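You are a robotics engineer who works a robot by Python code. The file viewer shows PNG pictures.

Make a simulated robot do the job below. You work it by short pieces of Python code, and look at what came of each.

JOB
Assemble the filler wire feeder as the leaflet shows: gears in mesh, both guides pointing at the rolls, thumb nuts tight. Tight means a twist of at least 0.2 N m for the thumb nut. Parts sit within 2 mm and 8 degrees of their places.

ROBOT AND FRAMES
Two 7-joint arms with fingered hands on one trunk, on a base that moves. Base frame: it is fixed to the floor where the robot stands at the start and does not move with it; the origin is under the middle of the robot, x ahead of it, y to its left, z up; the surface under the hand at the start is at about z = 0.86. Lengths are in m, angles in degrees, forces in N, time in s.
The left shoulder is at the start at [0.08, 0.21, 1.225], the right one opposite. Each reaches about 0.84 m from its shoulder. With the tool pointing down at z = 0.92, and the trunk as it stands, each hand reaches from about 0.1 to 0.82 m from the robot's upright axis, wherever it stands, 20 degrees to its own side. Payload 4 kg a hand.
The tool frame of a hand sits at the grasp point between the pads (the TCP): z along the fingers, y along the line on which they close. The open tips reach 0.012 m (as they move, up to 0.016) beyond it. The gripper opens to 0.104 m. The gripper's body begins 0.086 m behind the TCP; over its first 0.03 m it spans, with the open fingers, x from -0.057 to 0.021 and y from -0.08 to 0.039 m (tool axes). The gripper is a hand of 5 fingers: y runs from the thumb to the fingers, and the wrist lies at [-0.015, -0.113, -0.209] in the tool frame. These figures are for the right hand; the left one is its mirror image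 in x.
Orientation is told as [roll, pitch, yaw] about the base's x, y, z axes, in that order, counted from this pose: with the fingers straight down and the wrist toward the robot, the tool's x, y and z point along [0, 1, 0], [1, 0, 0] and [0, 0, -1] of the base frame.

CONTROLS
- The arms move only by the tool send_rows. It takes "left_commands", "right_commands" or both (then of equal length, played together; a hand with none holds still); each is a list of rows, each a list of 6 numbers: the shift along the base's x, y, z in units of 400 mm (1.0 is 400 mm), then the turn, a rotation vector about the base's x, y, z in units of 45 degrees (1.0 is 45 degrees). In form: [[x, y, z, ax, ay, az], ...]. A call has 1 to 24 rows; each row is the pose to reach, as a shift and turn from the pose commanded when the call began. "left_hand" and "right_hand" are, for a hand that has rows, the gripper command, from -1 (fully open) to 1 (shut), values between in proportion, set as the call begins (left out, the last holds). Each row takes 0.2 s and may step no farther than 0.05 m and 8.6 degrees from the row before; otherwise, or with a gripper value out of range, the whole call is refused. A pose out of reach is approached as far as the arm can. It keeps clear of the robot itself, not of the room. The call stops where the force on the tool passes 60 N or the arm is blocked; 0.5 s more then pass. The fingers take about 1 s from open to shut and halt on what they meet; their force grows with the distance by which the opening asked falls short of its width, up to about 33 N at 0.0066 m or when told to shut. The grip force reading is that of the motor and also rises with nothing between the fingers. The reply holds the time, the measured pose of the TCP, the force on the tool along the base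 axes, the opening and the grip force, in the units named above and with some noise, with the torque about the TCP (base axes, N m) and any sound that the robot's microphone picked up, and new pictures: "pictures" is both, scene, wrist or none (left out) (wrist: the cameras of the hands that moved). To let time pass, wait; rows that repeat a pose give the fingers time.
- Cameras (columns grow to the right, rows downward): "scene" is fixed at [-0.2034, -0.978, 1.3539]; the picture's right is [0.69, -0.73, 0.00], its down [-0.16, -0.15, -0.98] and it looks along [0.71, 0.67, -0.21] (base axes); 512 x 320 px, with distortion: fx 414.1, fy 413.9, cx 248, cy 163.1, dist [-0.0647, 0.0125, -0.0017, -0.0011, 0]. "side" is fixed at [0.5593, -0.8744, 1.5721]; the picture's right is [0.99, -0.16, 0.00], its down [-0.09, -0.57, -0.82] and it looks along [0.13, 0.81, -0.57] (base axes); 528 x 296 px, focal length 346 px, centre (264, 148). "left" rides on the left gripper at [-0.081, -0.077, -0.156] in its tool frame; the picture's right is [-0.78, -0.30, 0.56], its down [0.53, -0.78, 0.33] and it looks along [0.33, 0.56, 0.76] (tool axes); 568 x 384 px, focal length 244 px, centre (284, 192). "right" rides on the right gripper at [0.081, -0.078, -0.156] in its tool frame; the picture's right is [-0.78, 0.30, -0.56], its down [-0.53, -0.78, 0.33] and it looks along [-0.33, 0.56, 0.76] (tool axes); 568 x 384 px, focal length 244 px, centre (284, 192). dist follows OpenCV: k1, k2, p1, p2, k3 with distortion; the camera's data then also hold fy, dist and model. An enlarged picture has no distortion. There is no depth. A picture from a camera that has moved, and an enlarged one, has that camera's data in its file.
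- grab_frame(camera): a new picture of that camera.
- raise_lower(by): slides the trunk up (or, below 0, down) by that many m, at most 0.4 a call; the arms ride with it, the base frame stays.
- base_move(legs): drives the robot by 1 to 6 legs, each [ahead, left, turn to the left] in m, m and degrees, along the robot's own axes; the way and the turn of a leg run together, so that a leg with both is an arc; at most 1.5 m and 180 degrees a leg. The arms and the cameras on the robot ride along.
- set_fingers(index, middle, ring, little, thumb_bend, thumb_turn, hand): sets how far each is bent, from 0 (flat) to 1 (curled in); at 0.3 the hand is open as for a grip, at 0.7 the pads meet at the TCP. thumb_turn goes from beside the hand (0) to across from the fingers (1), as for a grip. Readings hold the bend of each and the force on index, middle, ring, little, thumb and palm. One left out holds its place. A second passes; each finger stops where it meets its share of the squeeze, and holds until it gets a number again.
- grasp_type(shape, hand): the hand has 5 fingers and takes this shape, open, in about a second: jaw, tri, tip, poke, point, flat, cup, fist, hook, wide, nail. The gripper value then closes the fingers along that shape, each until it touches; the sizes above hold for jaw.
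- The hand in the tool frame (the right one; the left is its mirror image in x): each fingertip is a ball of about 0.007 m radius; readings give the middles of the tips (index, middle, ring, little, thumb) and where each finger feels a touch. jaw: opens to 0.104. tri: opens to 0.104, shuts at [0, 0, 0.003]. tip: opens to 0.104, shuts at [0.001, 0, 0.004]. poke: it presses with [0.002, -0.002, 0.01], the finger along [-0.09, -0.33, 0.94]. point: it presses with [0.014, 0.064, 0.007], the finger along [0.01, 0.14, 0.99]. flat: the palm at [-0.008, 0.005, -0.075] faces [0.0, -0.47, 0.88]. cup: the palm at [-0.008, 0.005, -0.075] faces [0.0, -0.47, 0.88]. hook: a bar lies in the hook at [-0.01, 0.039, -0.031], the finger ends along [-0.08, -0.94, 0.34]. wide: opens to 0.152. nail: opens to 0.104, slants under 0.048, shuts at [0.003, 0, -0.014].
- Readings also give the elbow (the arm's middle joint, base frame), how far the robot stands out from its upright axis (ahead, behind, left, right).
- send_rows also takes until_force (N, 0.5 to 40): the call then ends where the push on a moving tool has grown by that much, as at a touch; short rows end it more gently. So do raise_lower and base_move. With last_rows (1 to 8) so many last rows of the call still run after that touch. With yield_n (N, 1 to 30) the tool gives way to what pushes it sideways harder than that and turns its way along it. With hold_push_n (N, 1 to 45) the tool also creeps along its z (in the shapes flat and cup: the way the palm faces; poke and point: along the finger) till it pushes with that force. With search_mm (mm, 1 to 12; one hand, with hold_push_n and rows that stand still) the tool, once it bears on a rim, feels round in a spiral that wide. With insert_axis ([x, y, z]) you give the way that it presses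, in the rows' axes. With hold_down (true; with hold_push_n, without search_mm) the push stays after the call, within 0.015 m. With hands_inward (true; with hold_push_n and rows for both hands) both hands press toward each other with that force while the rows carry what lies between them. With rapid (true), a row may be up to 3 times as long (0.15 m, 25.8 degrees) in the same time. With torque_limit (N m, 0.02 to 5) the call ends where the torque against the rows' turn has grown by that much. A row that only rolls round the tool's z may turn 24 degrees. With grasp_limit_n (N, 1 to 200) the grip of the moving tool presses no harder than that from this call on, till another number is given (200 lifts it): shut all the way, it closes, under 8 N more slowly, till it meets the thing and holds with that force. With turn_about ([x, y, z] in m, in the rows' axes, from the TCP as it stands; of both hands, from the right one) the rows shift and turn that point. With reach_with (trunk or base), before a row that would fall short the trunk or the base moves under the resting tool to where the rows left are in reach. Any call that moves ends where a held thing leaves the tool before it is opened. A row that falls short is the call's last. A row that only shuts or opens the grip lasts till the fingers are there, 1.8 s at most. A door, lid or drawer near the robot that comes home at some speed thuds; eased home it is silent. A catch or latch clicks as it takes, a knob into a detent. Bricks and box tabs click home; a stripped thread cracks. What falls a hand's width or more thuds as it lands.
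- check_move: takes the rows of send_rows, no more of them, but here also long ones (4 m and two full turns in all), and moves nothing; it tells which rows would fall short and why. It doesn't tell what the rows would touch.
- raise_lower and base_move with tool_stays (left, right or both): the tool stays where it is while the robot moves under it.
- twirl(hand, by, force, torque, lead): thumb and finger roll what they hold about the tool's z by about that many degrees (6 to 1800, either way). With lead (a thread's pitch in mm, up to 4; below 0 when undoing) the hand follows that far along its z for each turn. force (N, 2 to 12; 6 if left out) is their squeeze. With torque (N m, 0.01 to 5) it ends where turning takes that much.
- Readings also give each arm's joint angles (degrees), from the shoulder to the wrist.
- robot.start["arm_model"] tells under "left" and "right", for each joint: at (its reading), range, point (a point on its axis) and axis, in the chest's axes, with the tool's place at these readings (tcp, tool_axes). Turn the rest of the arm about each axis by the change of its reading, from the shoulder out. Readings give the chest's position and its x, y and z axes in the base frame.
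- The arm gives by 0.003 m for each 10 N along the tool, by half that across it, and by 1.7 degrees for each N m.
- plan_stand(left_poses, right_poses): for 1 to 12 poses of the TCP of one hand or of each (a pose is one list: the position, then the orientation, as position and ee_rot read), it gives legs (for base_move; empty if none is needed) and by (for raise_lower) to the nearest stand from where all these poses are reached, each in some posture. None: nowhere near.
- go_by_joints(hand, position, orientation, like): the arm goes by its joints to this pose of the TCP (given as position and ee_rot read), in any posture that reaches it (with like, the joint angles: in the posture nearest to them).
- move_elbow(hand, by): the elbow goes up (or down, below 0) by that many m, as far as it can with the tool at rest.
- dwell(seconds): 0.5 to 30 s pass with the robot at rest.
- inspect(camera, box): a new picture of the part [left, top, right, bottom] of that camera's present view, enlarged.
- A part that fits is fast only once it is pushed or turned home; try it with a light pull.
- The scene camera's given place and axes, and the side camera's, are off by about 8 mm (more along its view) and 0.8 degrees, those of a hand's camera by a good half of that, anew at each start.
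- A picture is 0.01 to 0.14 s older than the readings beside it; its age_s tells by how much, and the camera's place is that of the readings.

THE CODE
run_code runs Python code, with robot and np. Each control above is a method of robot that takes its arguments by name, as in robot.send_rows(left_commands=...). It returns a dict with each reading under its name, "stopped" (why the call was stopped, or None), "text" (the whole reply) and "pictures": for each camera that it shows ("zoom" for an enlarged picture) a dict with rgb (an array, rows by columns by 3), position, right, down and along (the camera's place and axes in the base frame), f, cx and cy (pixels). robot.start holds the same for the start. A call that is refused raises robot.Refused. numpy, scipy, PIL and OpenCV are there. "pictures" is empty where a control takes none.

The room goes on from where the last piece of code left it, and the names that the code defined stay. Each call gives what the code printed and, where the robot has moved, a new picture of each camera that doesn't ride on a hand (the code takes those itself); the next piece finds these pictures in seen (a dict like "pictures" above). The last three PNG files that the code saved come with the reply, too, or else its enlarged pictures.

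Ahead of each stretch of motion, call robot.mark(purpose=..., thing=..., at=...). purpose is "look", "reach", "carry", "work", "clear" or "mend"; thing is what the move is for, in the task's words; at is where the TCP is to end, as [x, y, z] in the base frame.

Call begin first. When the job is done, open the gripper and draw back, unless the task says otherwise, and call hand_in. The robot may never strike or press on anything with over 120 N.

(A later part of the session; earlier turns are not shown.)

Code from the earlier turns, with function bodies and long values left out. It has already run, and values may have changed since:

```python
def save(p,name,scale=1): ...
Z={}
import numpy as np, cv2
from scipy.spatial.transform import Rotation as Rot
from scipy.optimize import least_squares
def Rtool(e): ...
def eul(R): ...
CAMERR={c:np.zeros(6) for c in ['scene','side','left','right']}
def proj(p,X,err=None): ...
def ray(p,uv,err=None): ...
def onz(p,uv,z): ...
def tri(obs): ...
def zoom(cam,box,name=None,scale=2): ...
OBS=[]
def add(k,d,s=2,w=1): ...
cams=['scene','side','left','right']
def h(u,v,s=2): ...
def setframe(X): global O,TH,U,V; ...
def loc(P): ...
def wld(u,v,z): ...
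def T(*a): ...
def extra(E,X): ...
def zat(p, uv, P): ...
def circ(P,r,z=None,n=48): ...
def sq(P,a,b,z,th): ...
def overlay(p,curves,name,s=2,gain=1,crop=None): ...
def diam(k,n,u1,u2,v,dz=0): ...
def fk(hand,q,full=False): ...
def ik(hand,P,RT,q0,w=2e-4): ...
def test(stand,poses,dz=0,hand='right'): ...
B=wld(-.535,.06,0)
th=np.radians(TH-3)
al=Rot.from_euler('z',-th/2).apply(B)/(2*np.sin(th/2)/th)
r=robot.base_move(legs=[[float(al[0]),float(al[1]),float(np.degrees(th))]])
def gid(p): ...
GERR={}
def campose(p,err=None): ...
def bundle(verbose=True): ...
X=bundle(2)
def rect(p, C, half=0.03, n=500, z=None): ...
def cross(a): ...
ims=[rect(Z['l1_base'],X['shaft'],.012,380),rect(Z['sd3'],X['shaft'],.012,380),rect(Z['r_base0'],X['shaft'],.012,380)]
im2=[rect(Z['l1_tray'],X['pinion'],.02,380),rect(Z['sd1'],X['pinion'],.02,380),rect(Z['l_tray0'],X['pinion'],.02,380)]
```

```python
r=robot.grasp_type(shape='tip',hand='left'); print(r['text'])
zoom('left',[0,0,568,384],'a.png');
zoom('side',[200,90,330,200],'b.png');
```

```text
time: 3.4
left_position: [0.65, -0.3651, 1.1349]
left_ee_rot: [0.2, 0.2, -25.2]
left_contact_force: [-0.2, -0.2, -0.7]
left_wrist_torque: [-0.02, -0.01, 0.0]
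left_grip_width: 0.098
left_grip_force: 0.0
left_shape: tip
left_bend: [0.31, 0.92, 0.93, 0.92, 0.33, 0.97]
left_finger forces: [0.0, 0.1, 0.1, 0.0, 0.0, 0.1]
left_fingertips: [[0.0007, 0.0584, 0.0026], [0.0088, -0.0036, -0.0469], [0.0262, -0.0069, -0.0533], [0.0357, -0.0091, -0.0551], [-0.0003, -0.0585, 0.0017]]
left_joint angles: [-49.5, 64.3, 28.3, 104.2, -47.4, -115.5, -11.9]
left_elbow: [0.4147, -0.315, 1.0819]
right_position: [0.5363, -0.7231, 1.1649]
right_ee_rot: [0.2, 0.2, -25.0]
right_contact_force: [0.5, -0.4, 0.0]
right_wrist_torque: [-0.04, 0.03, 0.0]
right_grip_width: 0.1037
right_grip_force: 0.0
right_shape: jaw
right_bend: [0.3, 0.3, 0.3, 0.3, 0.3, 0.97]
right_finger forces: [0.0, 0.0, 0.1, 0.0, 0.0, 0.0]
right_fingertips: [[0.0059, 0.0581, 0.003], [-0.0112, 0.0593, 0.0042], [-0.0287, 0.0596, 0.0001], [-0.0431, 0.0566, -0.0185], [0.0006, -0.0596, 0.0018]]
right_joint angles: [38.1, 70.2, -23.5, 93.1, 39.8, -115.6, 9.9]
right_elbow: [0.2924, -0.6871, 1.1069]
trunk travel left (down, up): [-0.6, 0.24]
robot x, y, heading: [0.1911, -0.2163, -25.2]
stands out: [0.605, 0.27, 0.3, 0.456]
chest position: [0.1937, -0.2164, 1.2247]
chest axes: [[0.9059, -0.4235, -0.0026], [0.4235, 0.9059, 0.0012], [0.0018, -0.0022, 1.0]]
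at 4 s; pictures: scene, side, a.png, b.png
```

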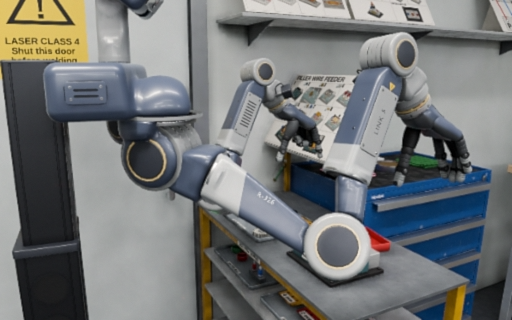

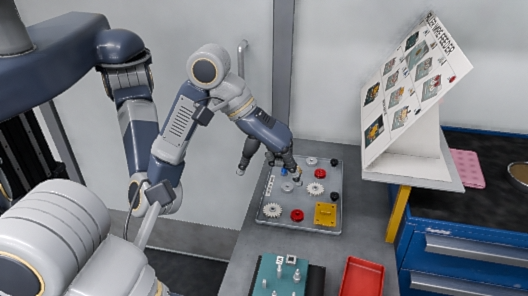

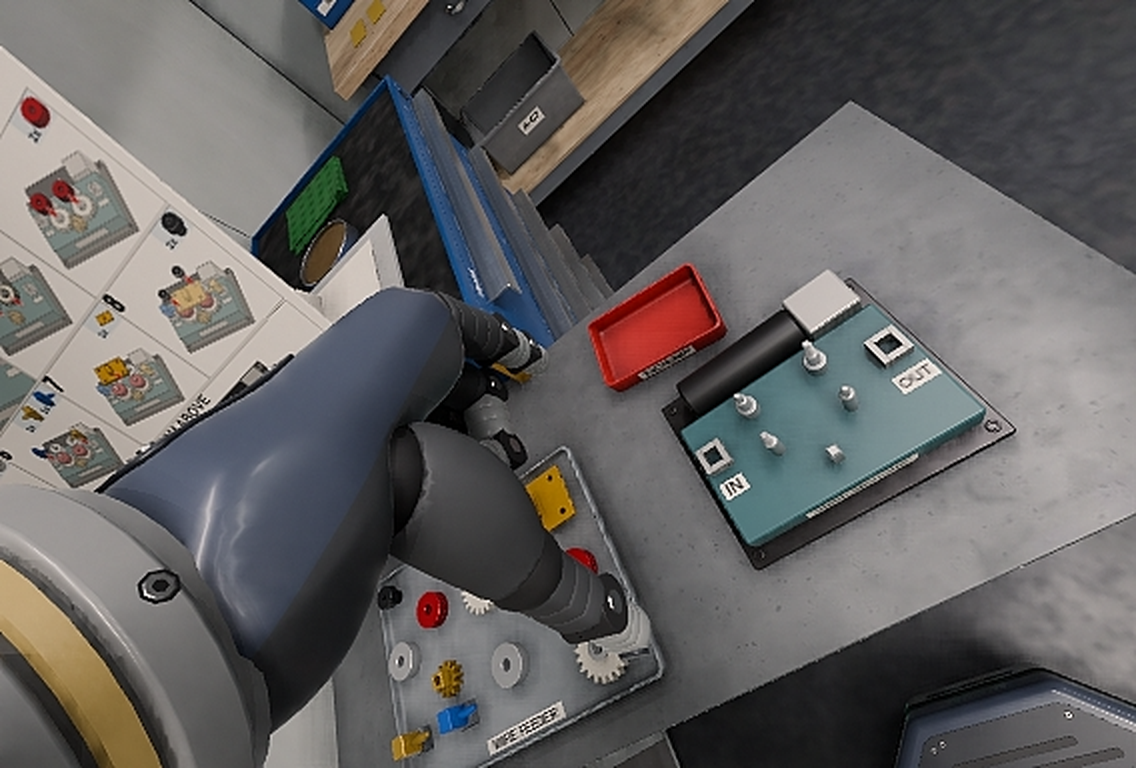

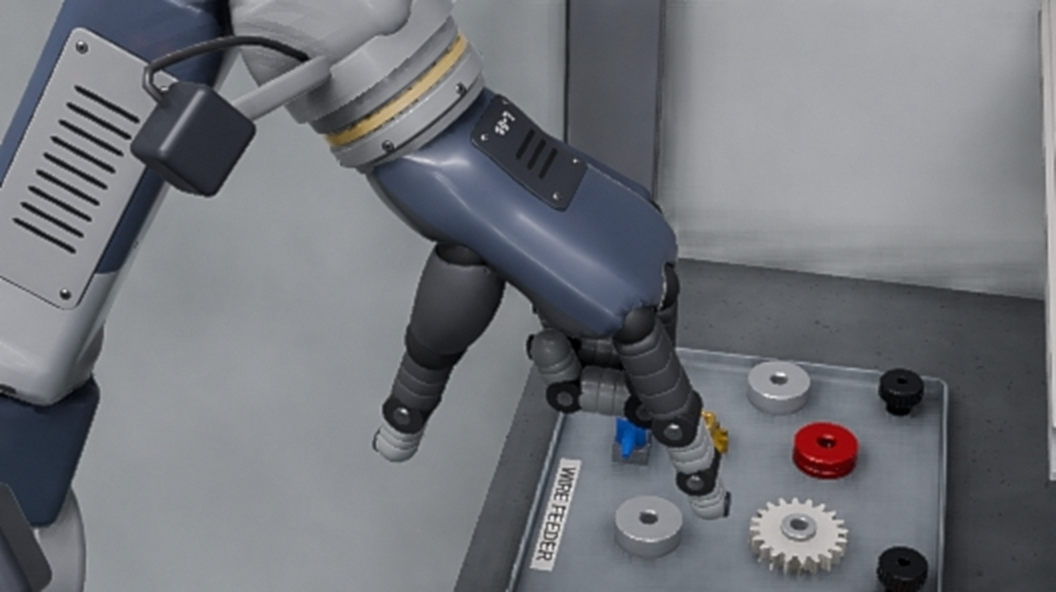

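```python
Z['l2_base']=zoom('left',[338,150,478,255])
Z['l2_tray']=zoom('left',[180,280,330,384])
pa=zoom('left',[200,140,320,260],'a.png')
pb=zoom('side',[232,120,322,190],'b.png');
pc=zoom('scene',[262,110,342,170],'c.png');
cur=dict(r)
```

```text
at 7 s; pictures: a.png, b.png, c.png
```

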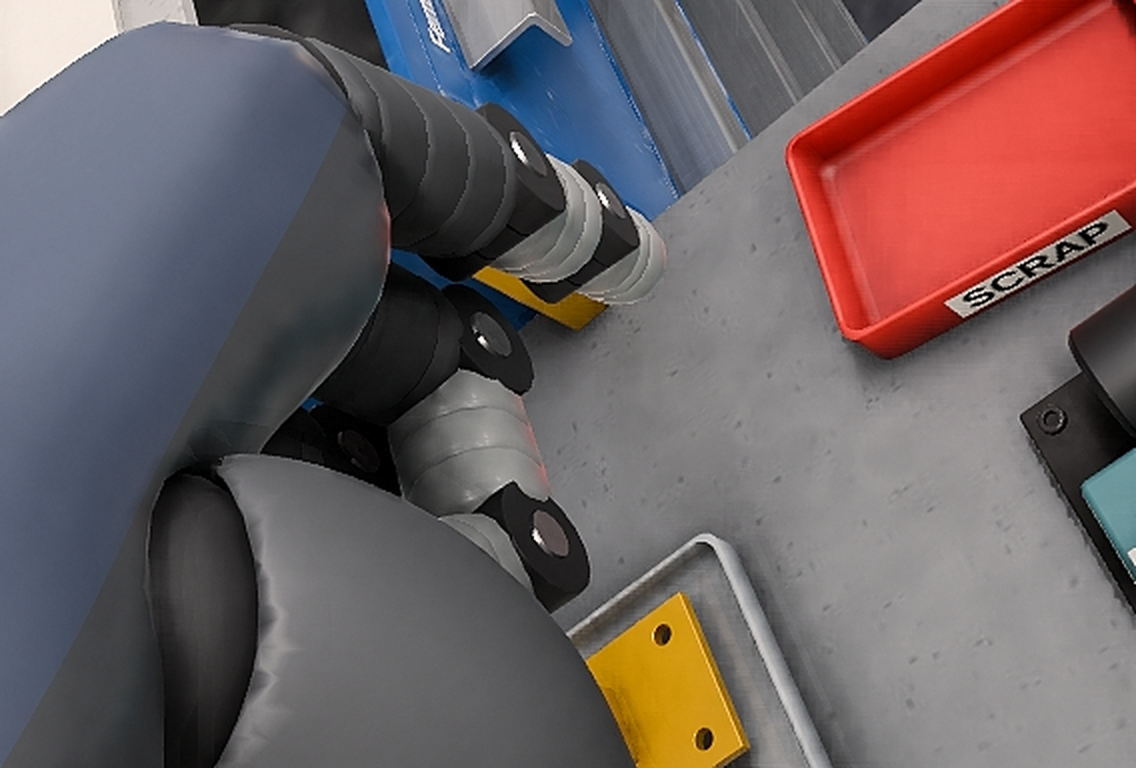

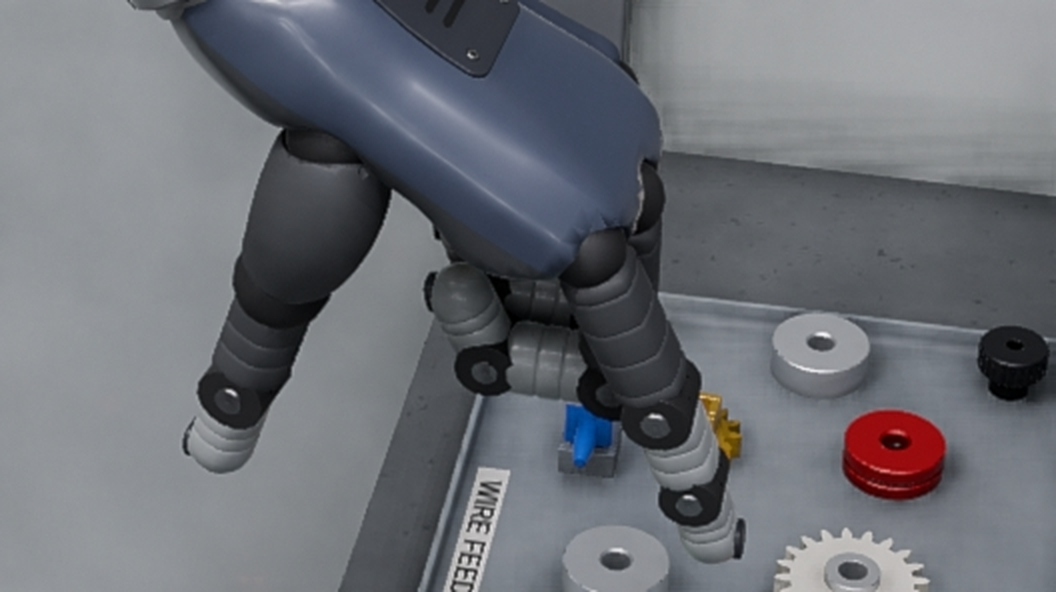

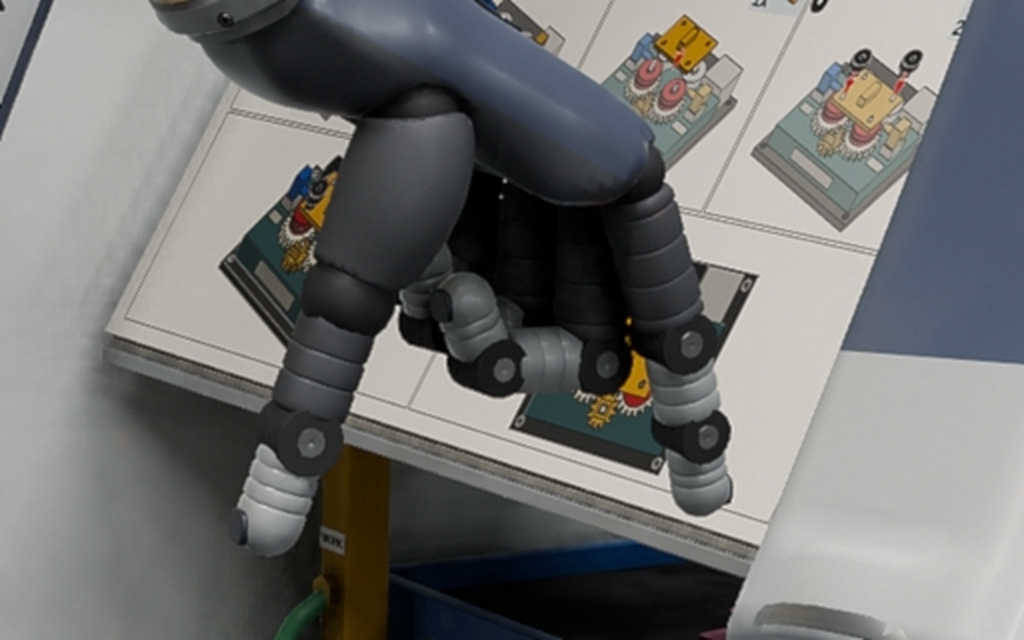

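```python
CAMT={'left':dict(p=np.array([-0.081,-0.077,-0.156]))}
def toolpose(r,hand='left'): return np.array(r[hand+'_position']),Rtool(r[hand+'_ee_rot'])
Pt,Rt=toolpose(cur)
for n,o in dict(mDIP=[(pa,h(549,535)),(pb,h(484,372)),(pc,h(505,368))],mPIP=[(pa,h(490,333)),(pc,h(606,367))],iPIP=[(pa,h(528,155)),(pb,h(654,424)),(pc,h(689,343))],iDIP=[(pa,h(609,198)),(pb,h(688,504)),(pc,h(708,436))],tIP=[(pb,h(227,401)),(pc,h(311,442))],ttip=[(pb,h(218,441)),(pc,h(268,523))],itip=[(pb,h(711,534)),(pc,h(701,486)),(pa,h(620,260))]).items():
    P=tri(o); print(n,np.round(Rt.T@(P-Pt)*1000,1),[np.round(proj(p,P)-uv,1) for p,uv in o])
print(Rt.T@(np.array(pa['position'])-Pt), Rt.T@np.array([pa['right'],pa['down'],pa['along']]).T)
q=robot.start['pictures']; print(q.keys())
P0,R0t=toolpose(robot.start); p=Z['l_tray0']; print(R0t.T@(np.array(p['position'])-P0), R0t.T@np.array([p['right'],p['down'],p['along']]).T)
```

```text
mDIP [  4.    1.6 -31.1] [array([-0.5,  0. ]), array([0.6, 2. ]), array([-1.2, -1.4])]
mPIP [  6.2  31.8 -28.5] [array([0.3, 1.5]), array([ 0.7, -0.3])]
iPIP [-10.7  43.7 -37. ] [array([-1.1,  0.7]), array([0.3, 2.3]), array([-0.7, -1.4])]
iDIP [ -7.2  52.2 -13.1] [array([0.1, 1.2]), array([0.8, 2.2]), array([-0.8, -1.8])]
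tIP [ -8.2 -56.1 -19.3] [array([0.7, 1.7]), array([-1.1, -1.3])]
ttip [  1.1 -62.4   1.5] [array([0.7, 1.7]), array([-1.2, -1.4])]
itip [ 2.  56.3  2.1] [array([0.2, 1.4]), array([-1.4, -0.4]), array([-0.9, -1.2])]
[-0.0821 -0.0767 -0.1554] [[-0.7778  0.5324  0.334 ]
 [-0.2942 -0.7779  0.5553]
 [ 0.5554  0.3337  0.7616]]
dict_keys(['scene', 'right', 'left', 'side'])
[-0.0818 -0.0768 -0.1544] [[-0.7763  0.5348  0.3337]
 [-0.2959 -0.7766  0.5561]
 [ 0.5566  0.333   0.7611]]
at 7 s; pictures: none, as the robot has not moved
```

```python
from scipy.spatial.transform import Slerp
CMD={}
LAST={'r':cur}
def meas(hand='left',r=None):
    r=r or LAST['r']; return np.array(r[hand+'_position']),Rtool(r[hand+'_ee_rot'])
CMD['left']=meas('left'); CMD['right']=meas('right')
def RT(psi): return Rtool([0,0,TH+psi])
def make_rows(P0,Ra,pts,Rb=None,step=0.042,astep=7.5,n=None,rs=(0,1),rad=0.05):
    # smooth path from P0 through the corner points pts (rounded), turning from Ra to Rb over the share rs of the way
    Rb=Ra if Rb is None else Rb
    W=[np.array(P0,float)]+[np.array(p,float) for p in pts]; D=[W[0]]
    for i in range(1,len(W)-1):
        a,b,c=W[i-1],W[i],W[i+1]; la,lc=np.linalg.norm(b-a),np.linalg.norm(c-b)
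        ra=min(rad,la*(0.6 if i==1 else 0.5)); rc=min(rad,lc*(0.6 if i==len(W)-2 else 0.5))
        s,e=b+(a-b)*ra/la,b+(c-b)*rc/lc
        D+=[(1-t)**2*s+2*t*(1-t)*b+t*t*e for t in np.linspace(0,1,15)]
    D=np.array(D+[W[-1]]); L=np.r_[0,np.cumsum(np.linalg.norm(np.diff(D,axis=0),axis=1))]+np.arange(len(D))*1e-9
    s=np.linspace(0,1,400); PP=np.stack([np.interp(s*L[-1],L,D[:,k]) for k in range(3)],1)
    rv=Rot.from_matrix(Rb@Ra.T).as_rotvec() if not isinstance(Rb,tuple) else np.radians(np.array(Rb,float))
    f=np.clip((s-rs[0])/(rs[1]-rs[0]),0,1)
    cost=np.r_[0,np.cumsum(np.maximum(np.linalg.norm(np.diff(PP,axis=0),axis=1)/step,np.diff(f)*np.degrees(np.linalg.norm(rv))/astep))]+s*1e-9
    C=cost[-1]
    if n is None: n=int(np.ceil(C+(2 if C>2 else 1 if C>0.6 else 0))); n=max(n,1)
    w=np.minimum(1,np.minimum(np.arange(1,n+1),np.arange(n,0,-1))/2.6) if n>=C+1.7 else np.ones(n)
    tt=np.cumsum(w)/w.sum()*C
    ss=np.interp(tt,cost,s)
    return [[*map(float,(np.array([np.interp(x,s,PP[:,k]) for k in range(3)])-P0)/0.4),*map(float,np.degrees(rv)*np.interp(x,s,f)/45)] for x in ss]
def gval(w): return float(np.clip(1-2*w/0.104,-1,1))
def brief(r,hand='left'):
    P,R=meas(hand,r); e=r[hand+'_ee_rot']; F=np.array(r[hand+'_contact_force'])
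    print(f"t={r['time']} stop={r['stopped']} loc={np.round(loc(P)*1000,1)} rot={e[0]},{e[1]},psi {e[2]-TH:.1f} F(u,v,z)={np.round([F@U,F@V,F[2]],1)} T={r[hand+'_wrist_torque']} w={r[hand+'_grip_width']} gf={r[hand+'_grip_force']} ff={r[hand+'_finger forces']}")
    known=('left_','right_','time','trunk','robot x','stands','chest')
    for l in r['text'].split('\n'):
        if l and not l.startswith(known): print('   >',l)
def send(rows,hand='left',other=None,**kw):
    a={hand+'_commands':rows}
    if other is not None: a[('right' if hand=='left' else 'left')+'_commands']=other
    r=robot.send_rows(**a,**kw); LAST['r']=r
    for hh in('left','right'):
        if hh+'_commands' in a:
            x=np.array(a[hh+'_commands'][-1]); P,R=CMD[hh]
            CMD[hh]=(P+x[:3]*0.4,Rot.from_rotvec(np.radians(x[3:]*45)).as_matrix()@R)
            if r['stopped'] or 'hold_push_n' in kw or 'yield_n' in kw: CMD[hh]=meas(hh,r)
    brief(r,hand); return r
def go(pts,Rb=None,w=None,step=0.042,astep=7.5,rs=(0,1),rad=0.05,n=None,**kw):
    rows=make_rows(*CMD['left'],pts,Rb,step,astep,n,rs,rad)
    if w is not None: kw['left_hand']=gval(w)
    return send(rows,**kw)
def mark(p,t,at): robot.mark(purpose=p,thing=t,at=[round(float(x),4) for x in at])
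ZT=X['redA'][2]-0.014; print('tray floor',ZT)
hov=X['pinion']+[0,0,0.05]
rl=make_rows(*CMD['left'],[hov+[0,0,0.06]-0.03*V,hov],RT(85.5),rs=(0,0.85)); 
rr=make_rows(*CMD['right'],[wld(-.31,-.23,0.98)],n=len(rl))
print(len(rl)); c=robot.check_move(left_commands=rl,right_commands=rr); print(c['text'])
```

```text
tray floor 0.8627422232644154
16
right hand would fall short: row 12, 13, 14, 15, 16 (row 12: the arm would meet the robot's body; short by 0.006 m and 0.0 degrees; the last pose is in reach with the trunk moved by 0.1 m; with reach_with the robot looks for a place from which the rows are in reach)
left fingertips at the last pose, as now bent (base frame): [[0.822, 0.015, 0.934], [0.787, -0.037, 0.983], [0.771, -0.033, 0.991], [0.76, -0.03, 0.998], [0.771, -0.092, 0.934]]
right fingertips at the last pose, as now bent (base frame): [[0.351, -0.582, 0.977], [0.345, -0.598, 0.976], [0.338, -0.614, 0.98], [0.329, -0.626, 0.999], [0.243, -0.538, 0.979]]
at 9 s; pictures: scene, side
```

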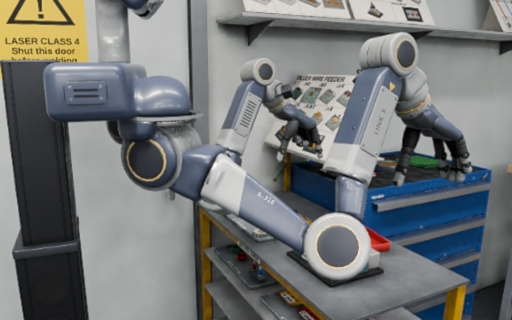

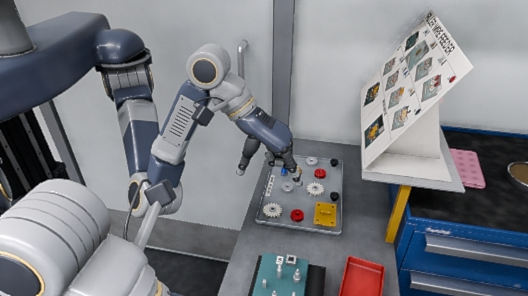

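```python
for tgt,pitch in [((-.30,-.25,0.80),0),((-.30,-.27,0.88),0),((-.27,-.22,0.92),0),((-.26,-.2,0.95),-20),((-.28,-.25,0.9),-25)]:
    Rb=Rot.from_rotvec(np.radians(pitch)*V).as_matrix()@CMD['right'][1]
    rr=make_rows(*CMD['right'],[wld(tgt[0]+.03,tgt[1],1.02),wld(*tgt)],Rb,n=len(rl))
    try:
        c=robot.check_move(right_commands=rr); print(tgt,pitch,c['text'].split('\n')[0])
    except robot.Refused as e: print(e)
```

```text
(-0.3, -0.25, 0.8) 0 right hand would fall short: row 9, 10, 11, 12, 13, 14, 15, 16 (row 9: the arm would meet the robot's body; short by 0.02 m and 0.0 degrees; another posture of the arm reaches the last pose; with reach_with the robot looks for a place from which the rows are in reach)
(-0.3, -0.27, 0.88) 0 right hand would fall short: row 12, 13 (row 12: joint 1, 6 at its end (1 is at the shoulder); short by 0.018 m and 0.0 degrees; another posture of the arm reaches the last pose; with reach_with the robot looks for a place from which the rows are in reach)
(-0.27, -0.22, 0.92) 0 right hand would fall short: row 11, 12, 13, 14, 15, 16 (row 11: the arm would meet the robot's body; short by 0.003 m and 0.0 degrees; the last pose is in reach with the trunk moved by 0.05 m; with reach_with the robot looks for a place from which the rows are in reach)
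(-0.26, -0.2, 0.95) -20 right hand would fall short: row 10, 11, 12, 13, 14, 15, 16 (row 10: the arm would meet the robot's body; short by 0.011 m and 1.0 degrees; the last pose is in reach with the trunk moved by 0.05 m; with reach_with the robot looks for a place from which the rows are in reach)
(-0.28, -0.25, 0.9) -25 right hand would fall short: row 9, 10, 11, 12, 13, 14, 15, 16 (row 9: the arm would meet the robot's body; short by 0.005 m and 0.0 degrees; another posture of the arm reaches the last pose; with reach_with the robot looks for a place from which the rows are in reach)
at 12 s; pictures: scene, side
```

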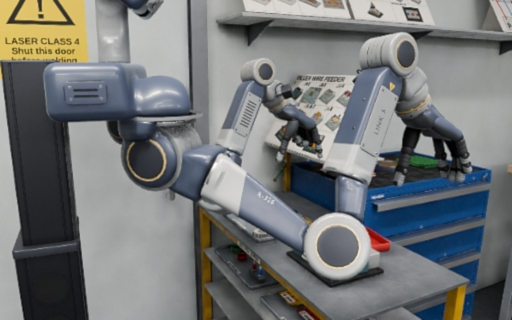

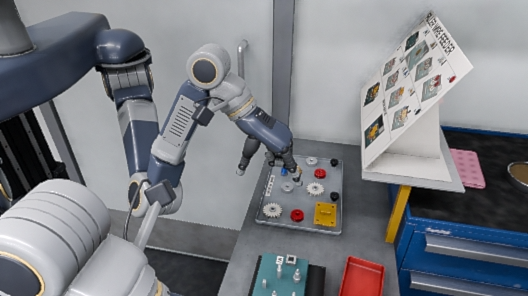

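```python
for tgt,psi in [((-.2,-.33,0.75),-4),((-.15,-.35,0.75),-4),((-.22,-.30,0.72),-4),((-.2,-.36,0.75),-25),((-.24,-.30,0.72),-25)]:
    rr=make_rows(*CMD['right'],[wld(tgt[0]+.06,tgt[1]-.01,0.97),wld(*tgt)],RT(psi),n=len(rl),rad=.1)
    try:
        c=robot.check_move(right_commands=rr); print(tgt,psi,c['text'].split('\n')[0])
    except robot.Refused as e: print(e)
zoom('right',[0,0,568,384],'a.png');
```

```text
(-0.2, -0.33, 0.75) -4 every row is in reach
(-0.15, -0.35, 0.75) -4 every row is in reach
(-0.22, -0.3, 0.72) -4 every row is in reach
(-0.2, -0.36, 0.75) -25 every row is in reach
(-0.24, -0.3, 0.72) -25 every row is in reach
at 14 s; pictures: scene, side, a.png
```

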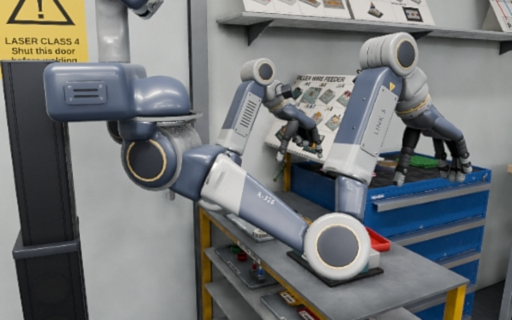

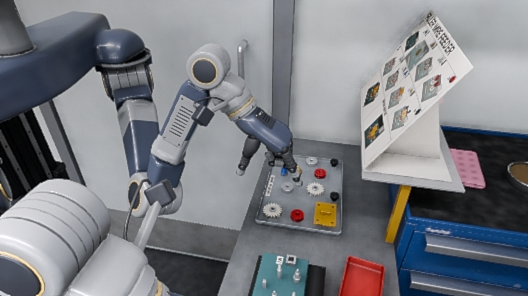

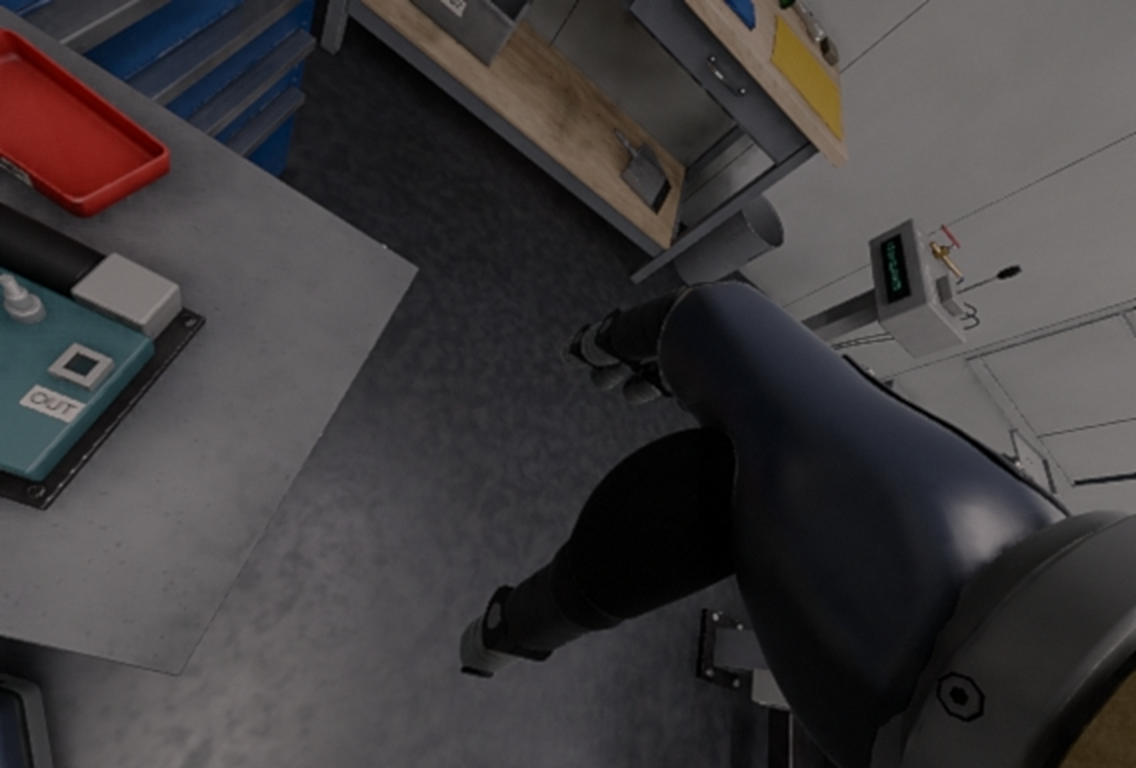

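```python
rr=make_rows(*CMD['right'],[wld(-.18,-.31,0.97),wld(-.24,-.30,0.72)],RT(-25),n=len(rl),rad=.1)
mark('reach','pinion',hov)
r=send(rl,other=rr,left_hand=gval(0.028))
print(r['left_fingertips'],r['left_joint angles'],r['right_position'],r['chest position'])
zoom('left',[0,0,568,384],'a.png');
```

```text
t=18.6 stop=None loc=[-33.3 441.4 935.3] rot=-0.1,-0.1,psi 85.5 F(u,v,z)=[ 0.2  0.1 -0.1] T=[0.03, -0.02, -0.04] w=0.0255 gf=0.0 ff=[0.0, 0.1, 0.1, 0.0, 0.1, 0.0]
   > left joints allow a turn about the tool's z of: [210.0, -120.0]
   > right joints allow a turn about the tool's z of: [40.0, -240.0]
[[0.0, 0.0213, 0.0042], [0.0095, -0.0033, -0.0475], [0.0248, -0.0069, -0.0556], [0.0364, -0.008, -0.0612], [0.0001, -0.0221, 0.0028]] [-26.9, 51.8, 64.6, 90.1, -73.2, -81.4, 40.0] [0.3368, -0.6567, 0.7216] [0.1942, -0.2145, 1.2243]
at 19 s; pictures: scene, side, a.png
```

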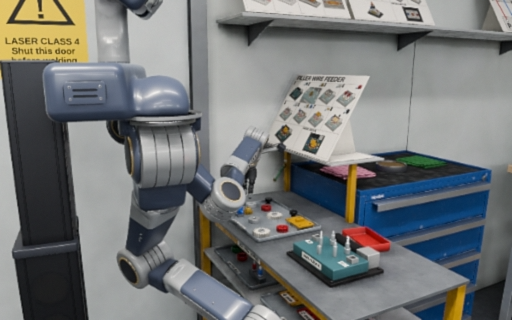

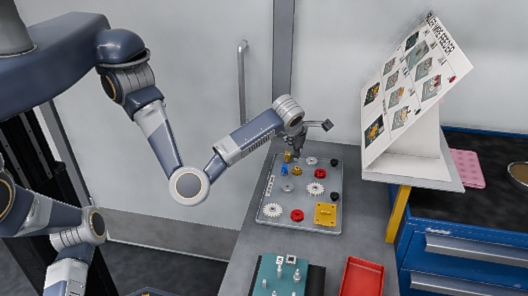

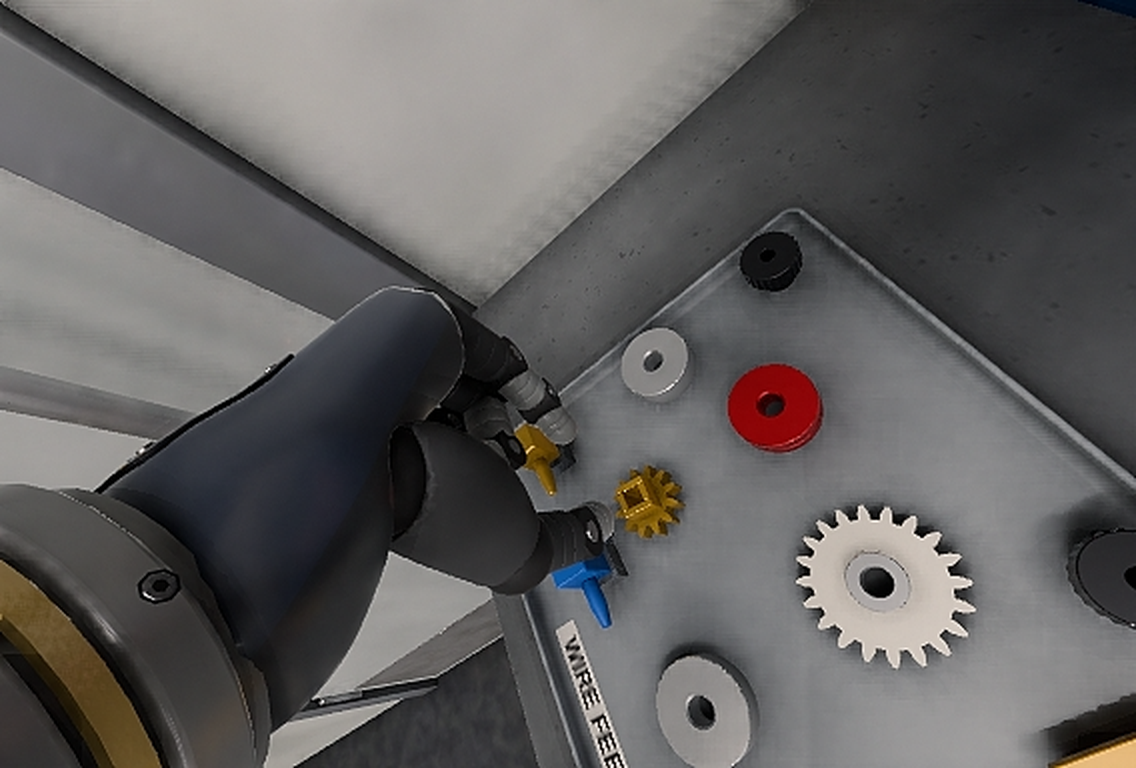

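```python
Z['l3a']=zoom('left',[270,110,430,285],'a.png')
Z['l3b']=zoom('left',[320,240,568,384],'b.png')
overlay(Z['l3a'],[X[n] for n in X],'a.png');overlay(Z['l3b'],[X[n] for n in X],'b.png')
Z['l3p']=zoom('left',[268,205,363,269],'c.png')
```

```text
at 19 s; pictures: a.png, b.png, c.png
```

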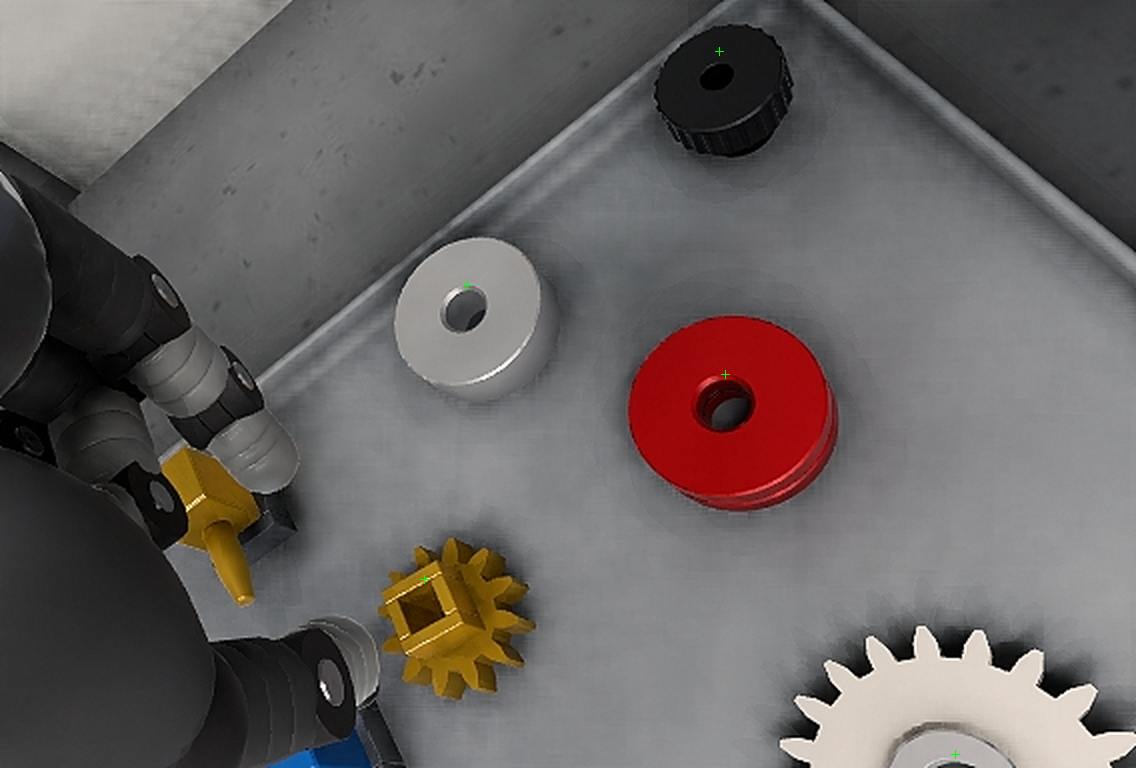

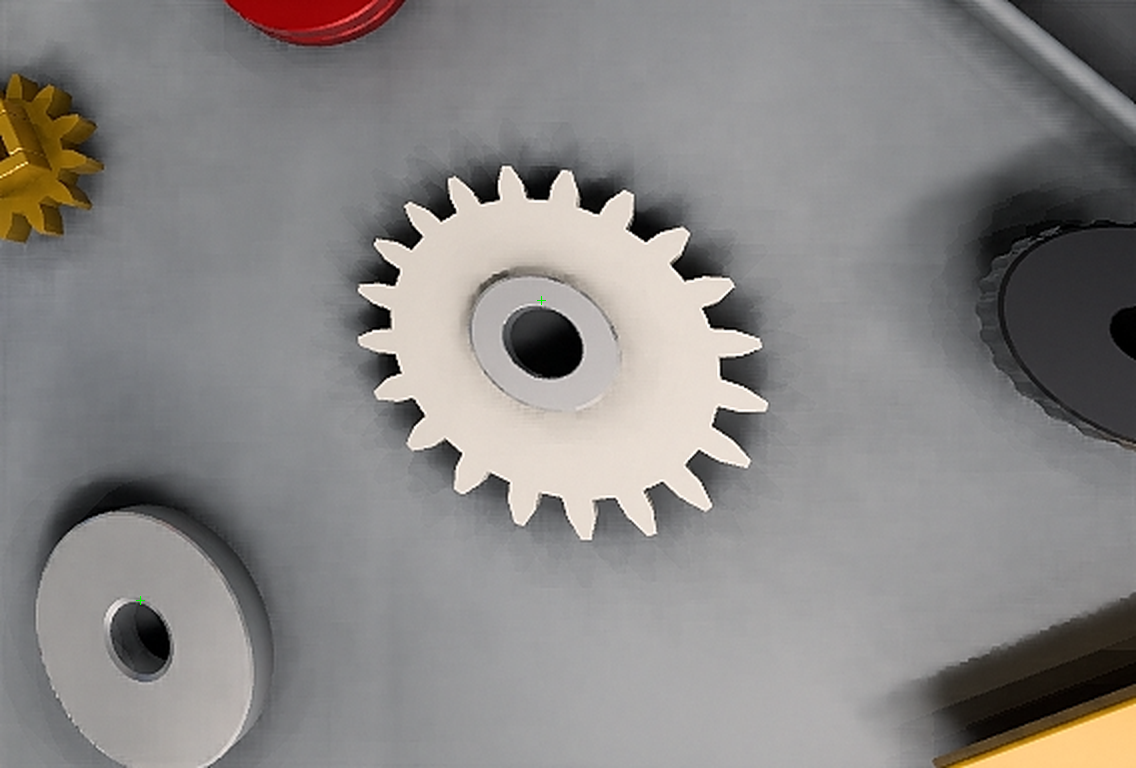

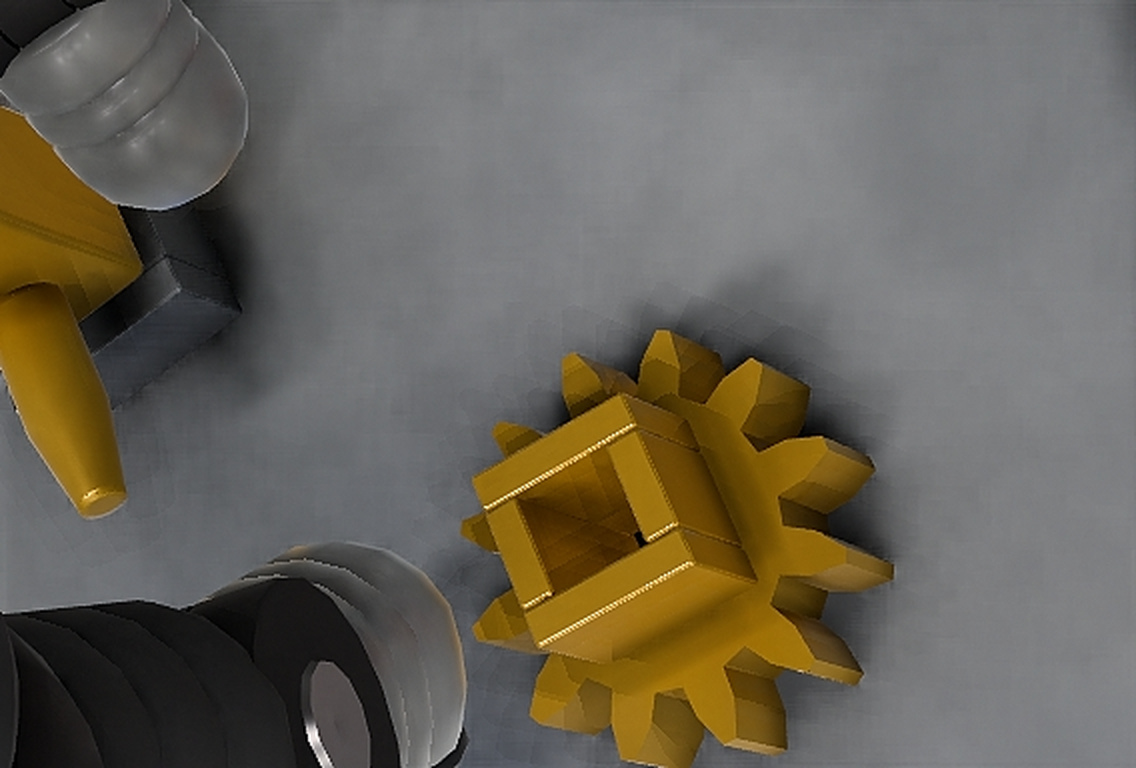

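```python
add('l3a',dict(nutB=(716,76),greyB=(464,309),redB=(724,404),pinion=(421,609)))
add('l3b',dict(gearB=(543,341),greyA=(139,638)))
add('l3p',dict(pinion=(581,520)))
X=bundle(2)
```

```text
O [ 0.6671 -0.465   0.    ] -21.298614255084324 cost 34.70587031520301 227
scene [1.1 0.2 4. ] [-0.45  0.2   0.19]
side [-5.7  0.7 -5.1] [-0.29  0.04  0.01]
left [-0.3  1.6 -3.2] [-0.29  0.1   0.05]
right [3.7 0.6 5.6] [-0.43  0.51 -0.29]
left [-0.   0.1 -0.1] [-0.04 -0.01  0.03]
left [0.1 0.1 0.1] [-0.03  0.03 -0.06]
left [-0.1 -0.1 -0.1] [ 0.03 -0.01  0.03]
right [0.1 0.  0.1] [-0.06  0.07 -0.04]
P1 [-19.4  29.8 945.3] [0.1, 0.6, 0.8, 0.3]
P2 [ 19.5  29.9 938.1] [0.3, 0.2, 0.7, 0.3]
P3 [-19.4 -29.9 938.2] [0.2, 0.1, 0.2]
P4 [ 19.3 -29.7 945.5] [1.1, 0.1, 0.4]
c1 [ 48.6 297.7 876.4] [0.1, 0.4, 0.4, 0.3]
c2 [ 87.7 298.1 876.4] [0.2, 0.3, 0.6]
c3 [ 49.2 237.9 876.4] [0.2, 0.2, 0.1, 0.3]
c4 [ 88.4 238.3 876.3] [0.1, 0.4, 0.3, 0.3]
gearA [-76.4 254.4 877.7] [0.3, 0.3, 0.6, 0.5]
gearB [ 31.7 367.7 877.7] [0.0, 0.2, 0.1, 0.3, 0.1]
greyA [-50.9 356.1 877.8] [0.3, 0.1, 0.7, 0.1, 0.4, 0.1]
greyB [  7.6 499.  877.8] [0.4, 0.3, 0.3, 0.4, 0.5, 0.1]
nutA [ 89.5 340.1 885.5] [0.3, 0.2, 0.3]
nutB [ 81.4 502.3 885.5] [0.1, 0.1, 0.3, 0.4, 0.4]
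pinion [-33.1 440.2 885.9] [0.6, 0.2, 0.7, 0.6, 0.7, 0.7, 0.3]
redA [ -6.7 248.6 877.5] [0.3, 0.2, 0.3, 0.1]
redB [ 40.8 443.8 877.6] [0.6, 0.6, 0.6, 0.9, 0.1, 0.2]
sIN [  0.3  73.9 911.2] [0.5, 0.3, 0.8, 1.0]
sOUT [  0.2 -74.4 911.3] [0.1, 0.1]
shaft [-45.8   0.1 922.8] [1.1, 0.9, 0.3, 0.5]
at 19 s; pictures: none, as the robot has not moved
```

```python
for n,o in dict(ttip=[(pb,h(218,441)),(pc,h(268,523))],itip=[(pb,h(711,534)),(pc,h(701,486)),(pa,h(620,260))]).items():
    P=tri(o); print(n,np.round(Rt.T@(P-Pt)*1000,1),[np.round(proj(p,P)-uv,1) for p,uv in o])
P3,R3=meas()
print(R3.T@(np.array(Z['l3p']['position'])-P3), R3.T@np.array([Z['l3p'][k] for k in('right','down','along')]).T)
def ball(p,C,r):
    c,_=campose(p); d=(C-c)/np.linalg.norm(C-c); a=np.cross(d,[0,0,1]);a/=np.linalg.norm(a);b=np.cross(d,a)
    t=np.linspace(0,2*np.pi,40)[:,None]; return C+r*(np.cos(t)*a+np.sin(t)*b)
def tips(p,r=None):
    r=r or LAST['r']; P,R=meas('left',r); f=np.array(r['left_fingertips']); return [ball(p,P+R@f[i],0.007) for i in (0,1,4)]
overlay(Z['l3p'],tips(Z['l3p']),'a.png')
ps=zoom('scene',[225,165,295,215]); overlay(ps,tips(ps),'b.png')
cs=[onz(Z['l3p'],h(*a),X['pinion'][2]) for a in [(473,477),(623,394),(695,563),(538,648)]]
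cs=np.array([loc(c) for c in cs]); print(cs*1000, cs.mean(0)*1000)
print([np.degrees(np.arctan2(*(cs[(i+1)%4]-cs[i])[[1,0]])) for i in range(4)])
```

```text
ttip [ -2.1 -62.2   1.4] [array([0.6, 1.5]), array([-1.1, -1.2])]
itip [-1.4 56.2  1.8] [array([0.4, 1. ]), array([-1. , -0.6]), array([-0.1, -0.5])]
[-0.0815 -0.0768 -0.1561] [[-0.7736  0.5378  0.3352]
 [-0.2994 -0.7764  0.5546]
 [ 0.5585  0.3286  0.7617]]
[[-39.6543 448.2163 885.9139]
 [-25.2354 446.8662 885.9139]
 [-26.437  432.4501 885.9139]
 [-40.9668 433.6209 885.9139]] [-33.0734 440.2884 885.9139]
[np.float64(-5.349274361965376), np.float64(-94.76492442988682), np.float64(175.39331812462046), np.float64(84.86166187062969)]
at 19 s; pictures: a.png, b.png
```

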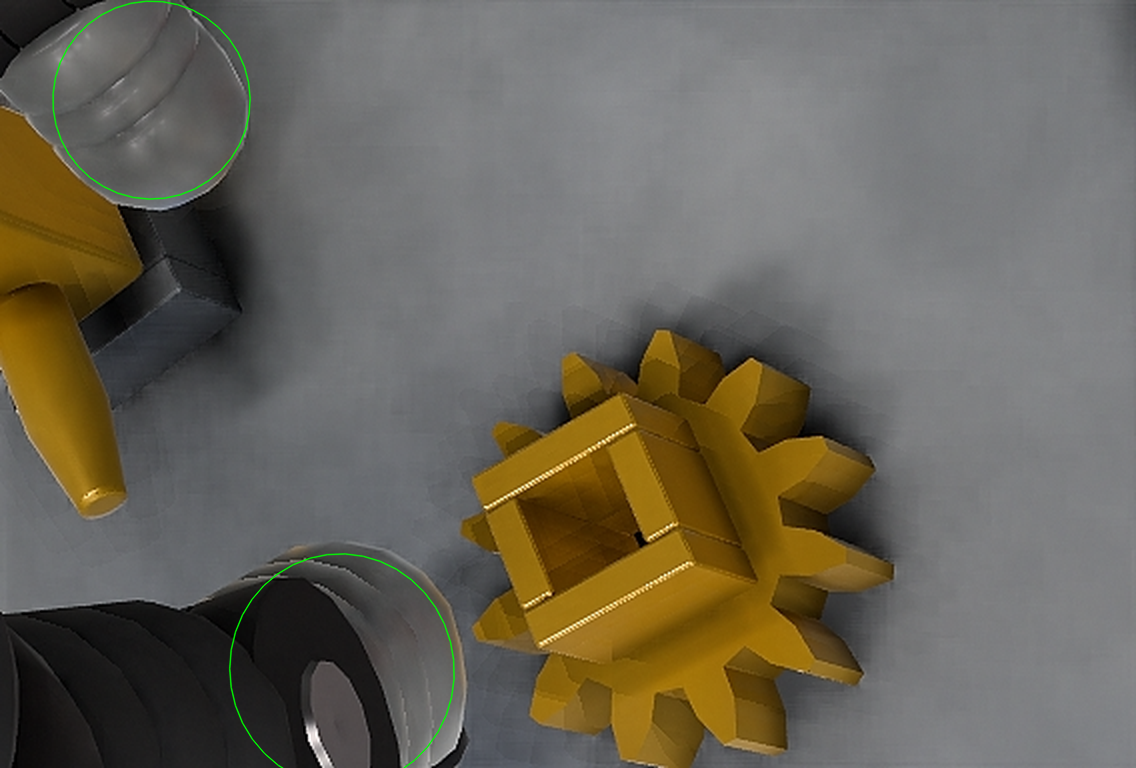

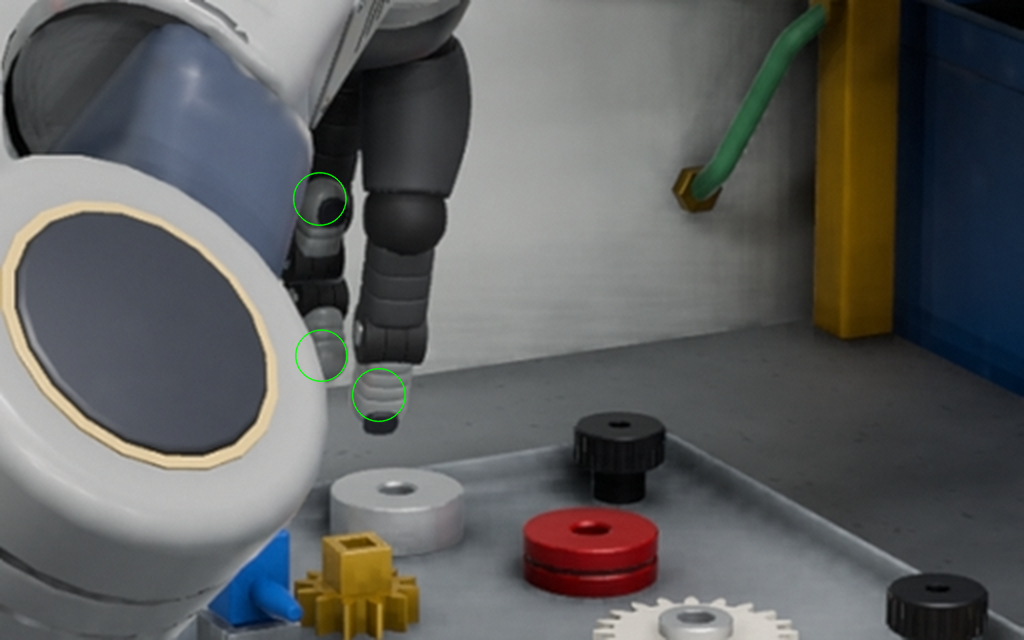

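```python
def shut(lim=15,n=1,**kw): return send([[0]*6]*n,left_hand=1.0,grasp_limit_n=lim,**kw)
def settle():
    # take up the difference between the commanded and the measured pose
    P,R=meas(); print('cmd-meas',np.round((CMD['left'][0]-P)*1000,1),np.round(np.degrees(Rot.from_matrix(CMD['left'][1]@R.T).as_rotvec()),2))
settle()
G=np.array([*X['pinion'][:2],0.8862])
mark('reach','pinion',G)
go([G],RT(85),step=0.018)
settle()
r=shut(15); print(r['left_fingertips'],loc(r['left_elbow']))
Z['g']=zoom('left',[245,195,340,259],'a.png'); zoom('scene',[230,185,300,228],'b.png');
```

```text
cmd-meas [ 0.2  0.2 -0. ] [-0.05  0.13 -0.03]
t=20.0 stop=None loc=[-34.4 440.2 886.8] rot=0.1,0.0,psi 85.0 F(u,v,z)=[ 0.4 -0.3  0. ] T=[0.02, 0.01, -0.04] w=0.0255 gf=0.1 ff=[0.0, 0.0, 0.0, 0.0, 0.0, 0.0]
   > left joints allow a turn about the tool's z of: [140.0, -120.0]
cmd-meas [ 1.2 -0.4 -0.6] [-0.04 -0.09  0.  ]
t=21.5 stop=None loc=[-34.4 440.7 887.3] rot=0.1,0.0,psi 85.0 F(u,v,z)=[ 0.7  0.8 -0.2] T=[-0.01, 0.01, 0.0] w=0.0115 gf=14.6 ff=[14.0, 0.0, 0.0, 0.0, 14.0, 0.0]
   > left joints allow a turn about the tool's z of: [140.0, -120.0]
[[0.0003, 0.0126, 0.0031], [0.0089, -0.0035, -0.0531], [0.0248, -0.0075, -0.0609], [0.0362, -0.009, -0.0655], [0.0002, -0.0106, 0.002]] [-0.2717  0.1358  1.0107]
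at 21 s; pictures: scene, side, a.png, b.png
```

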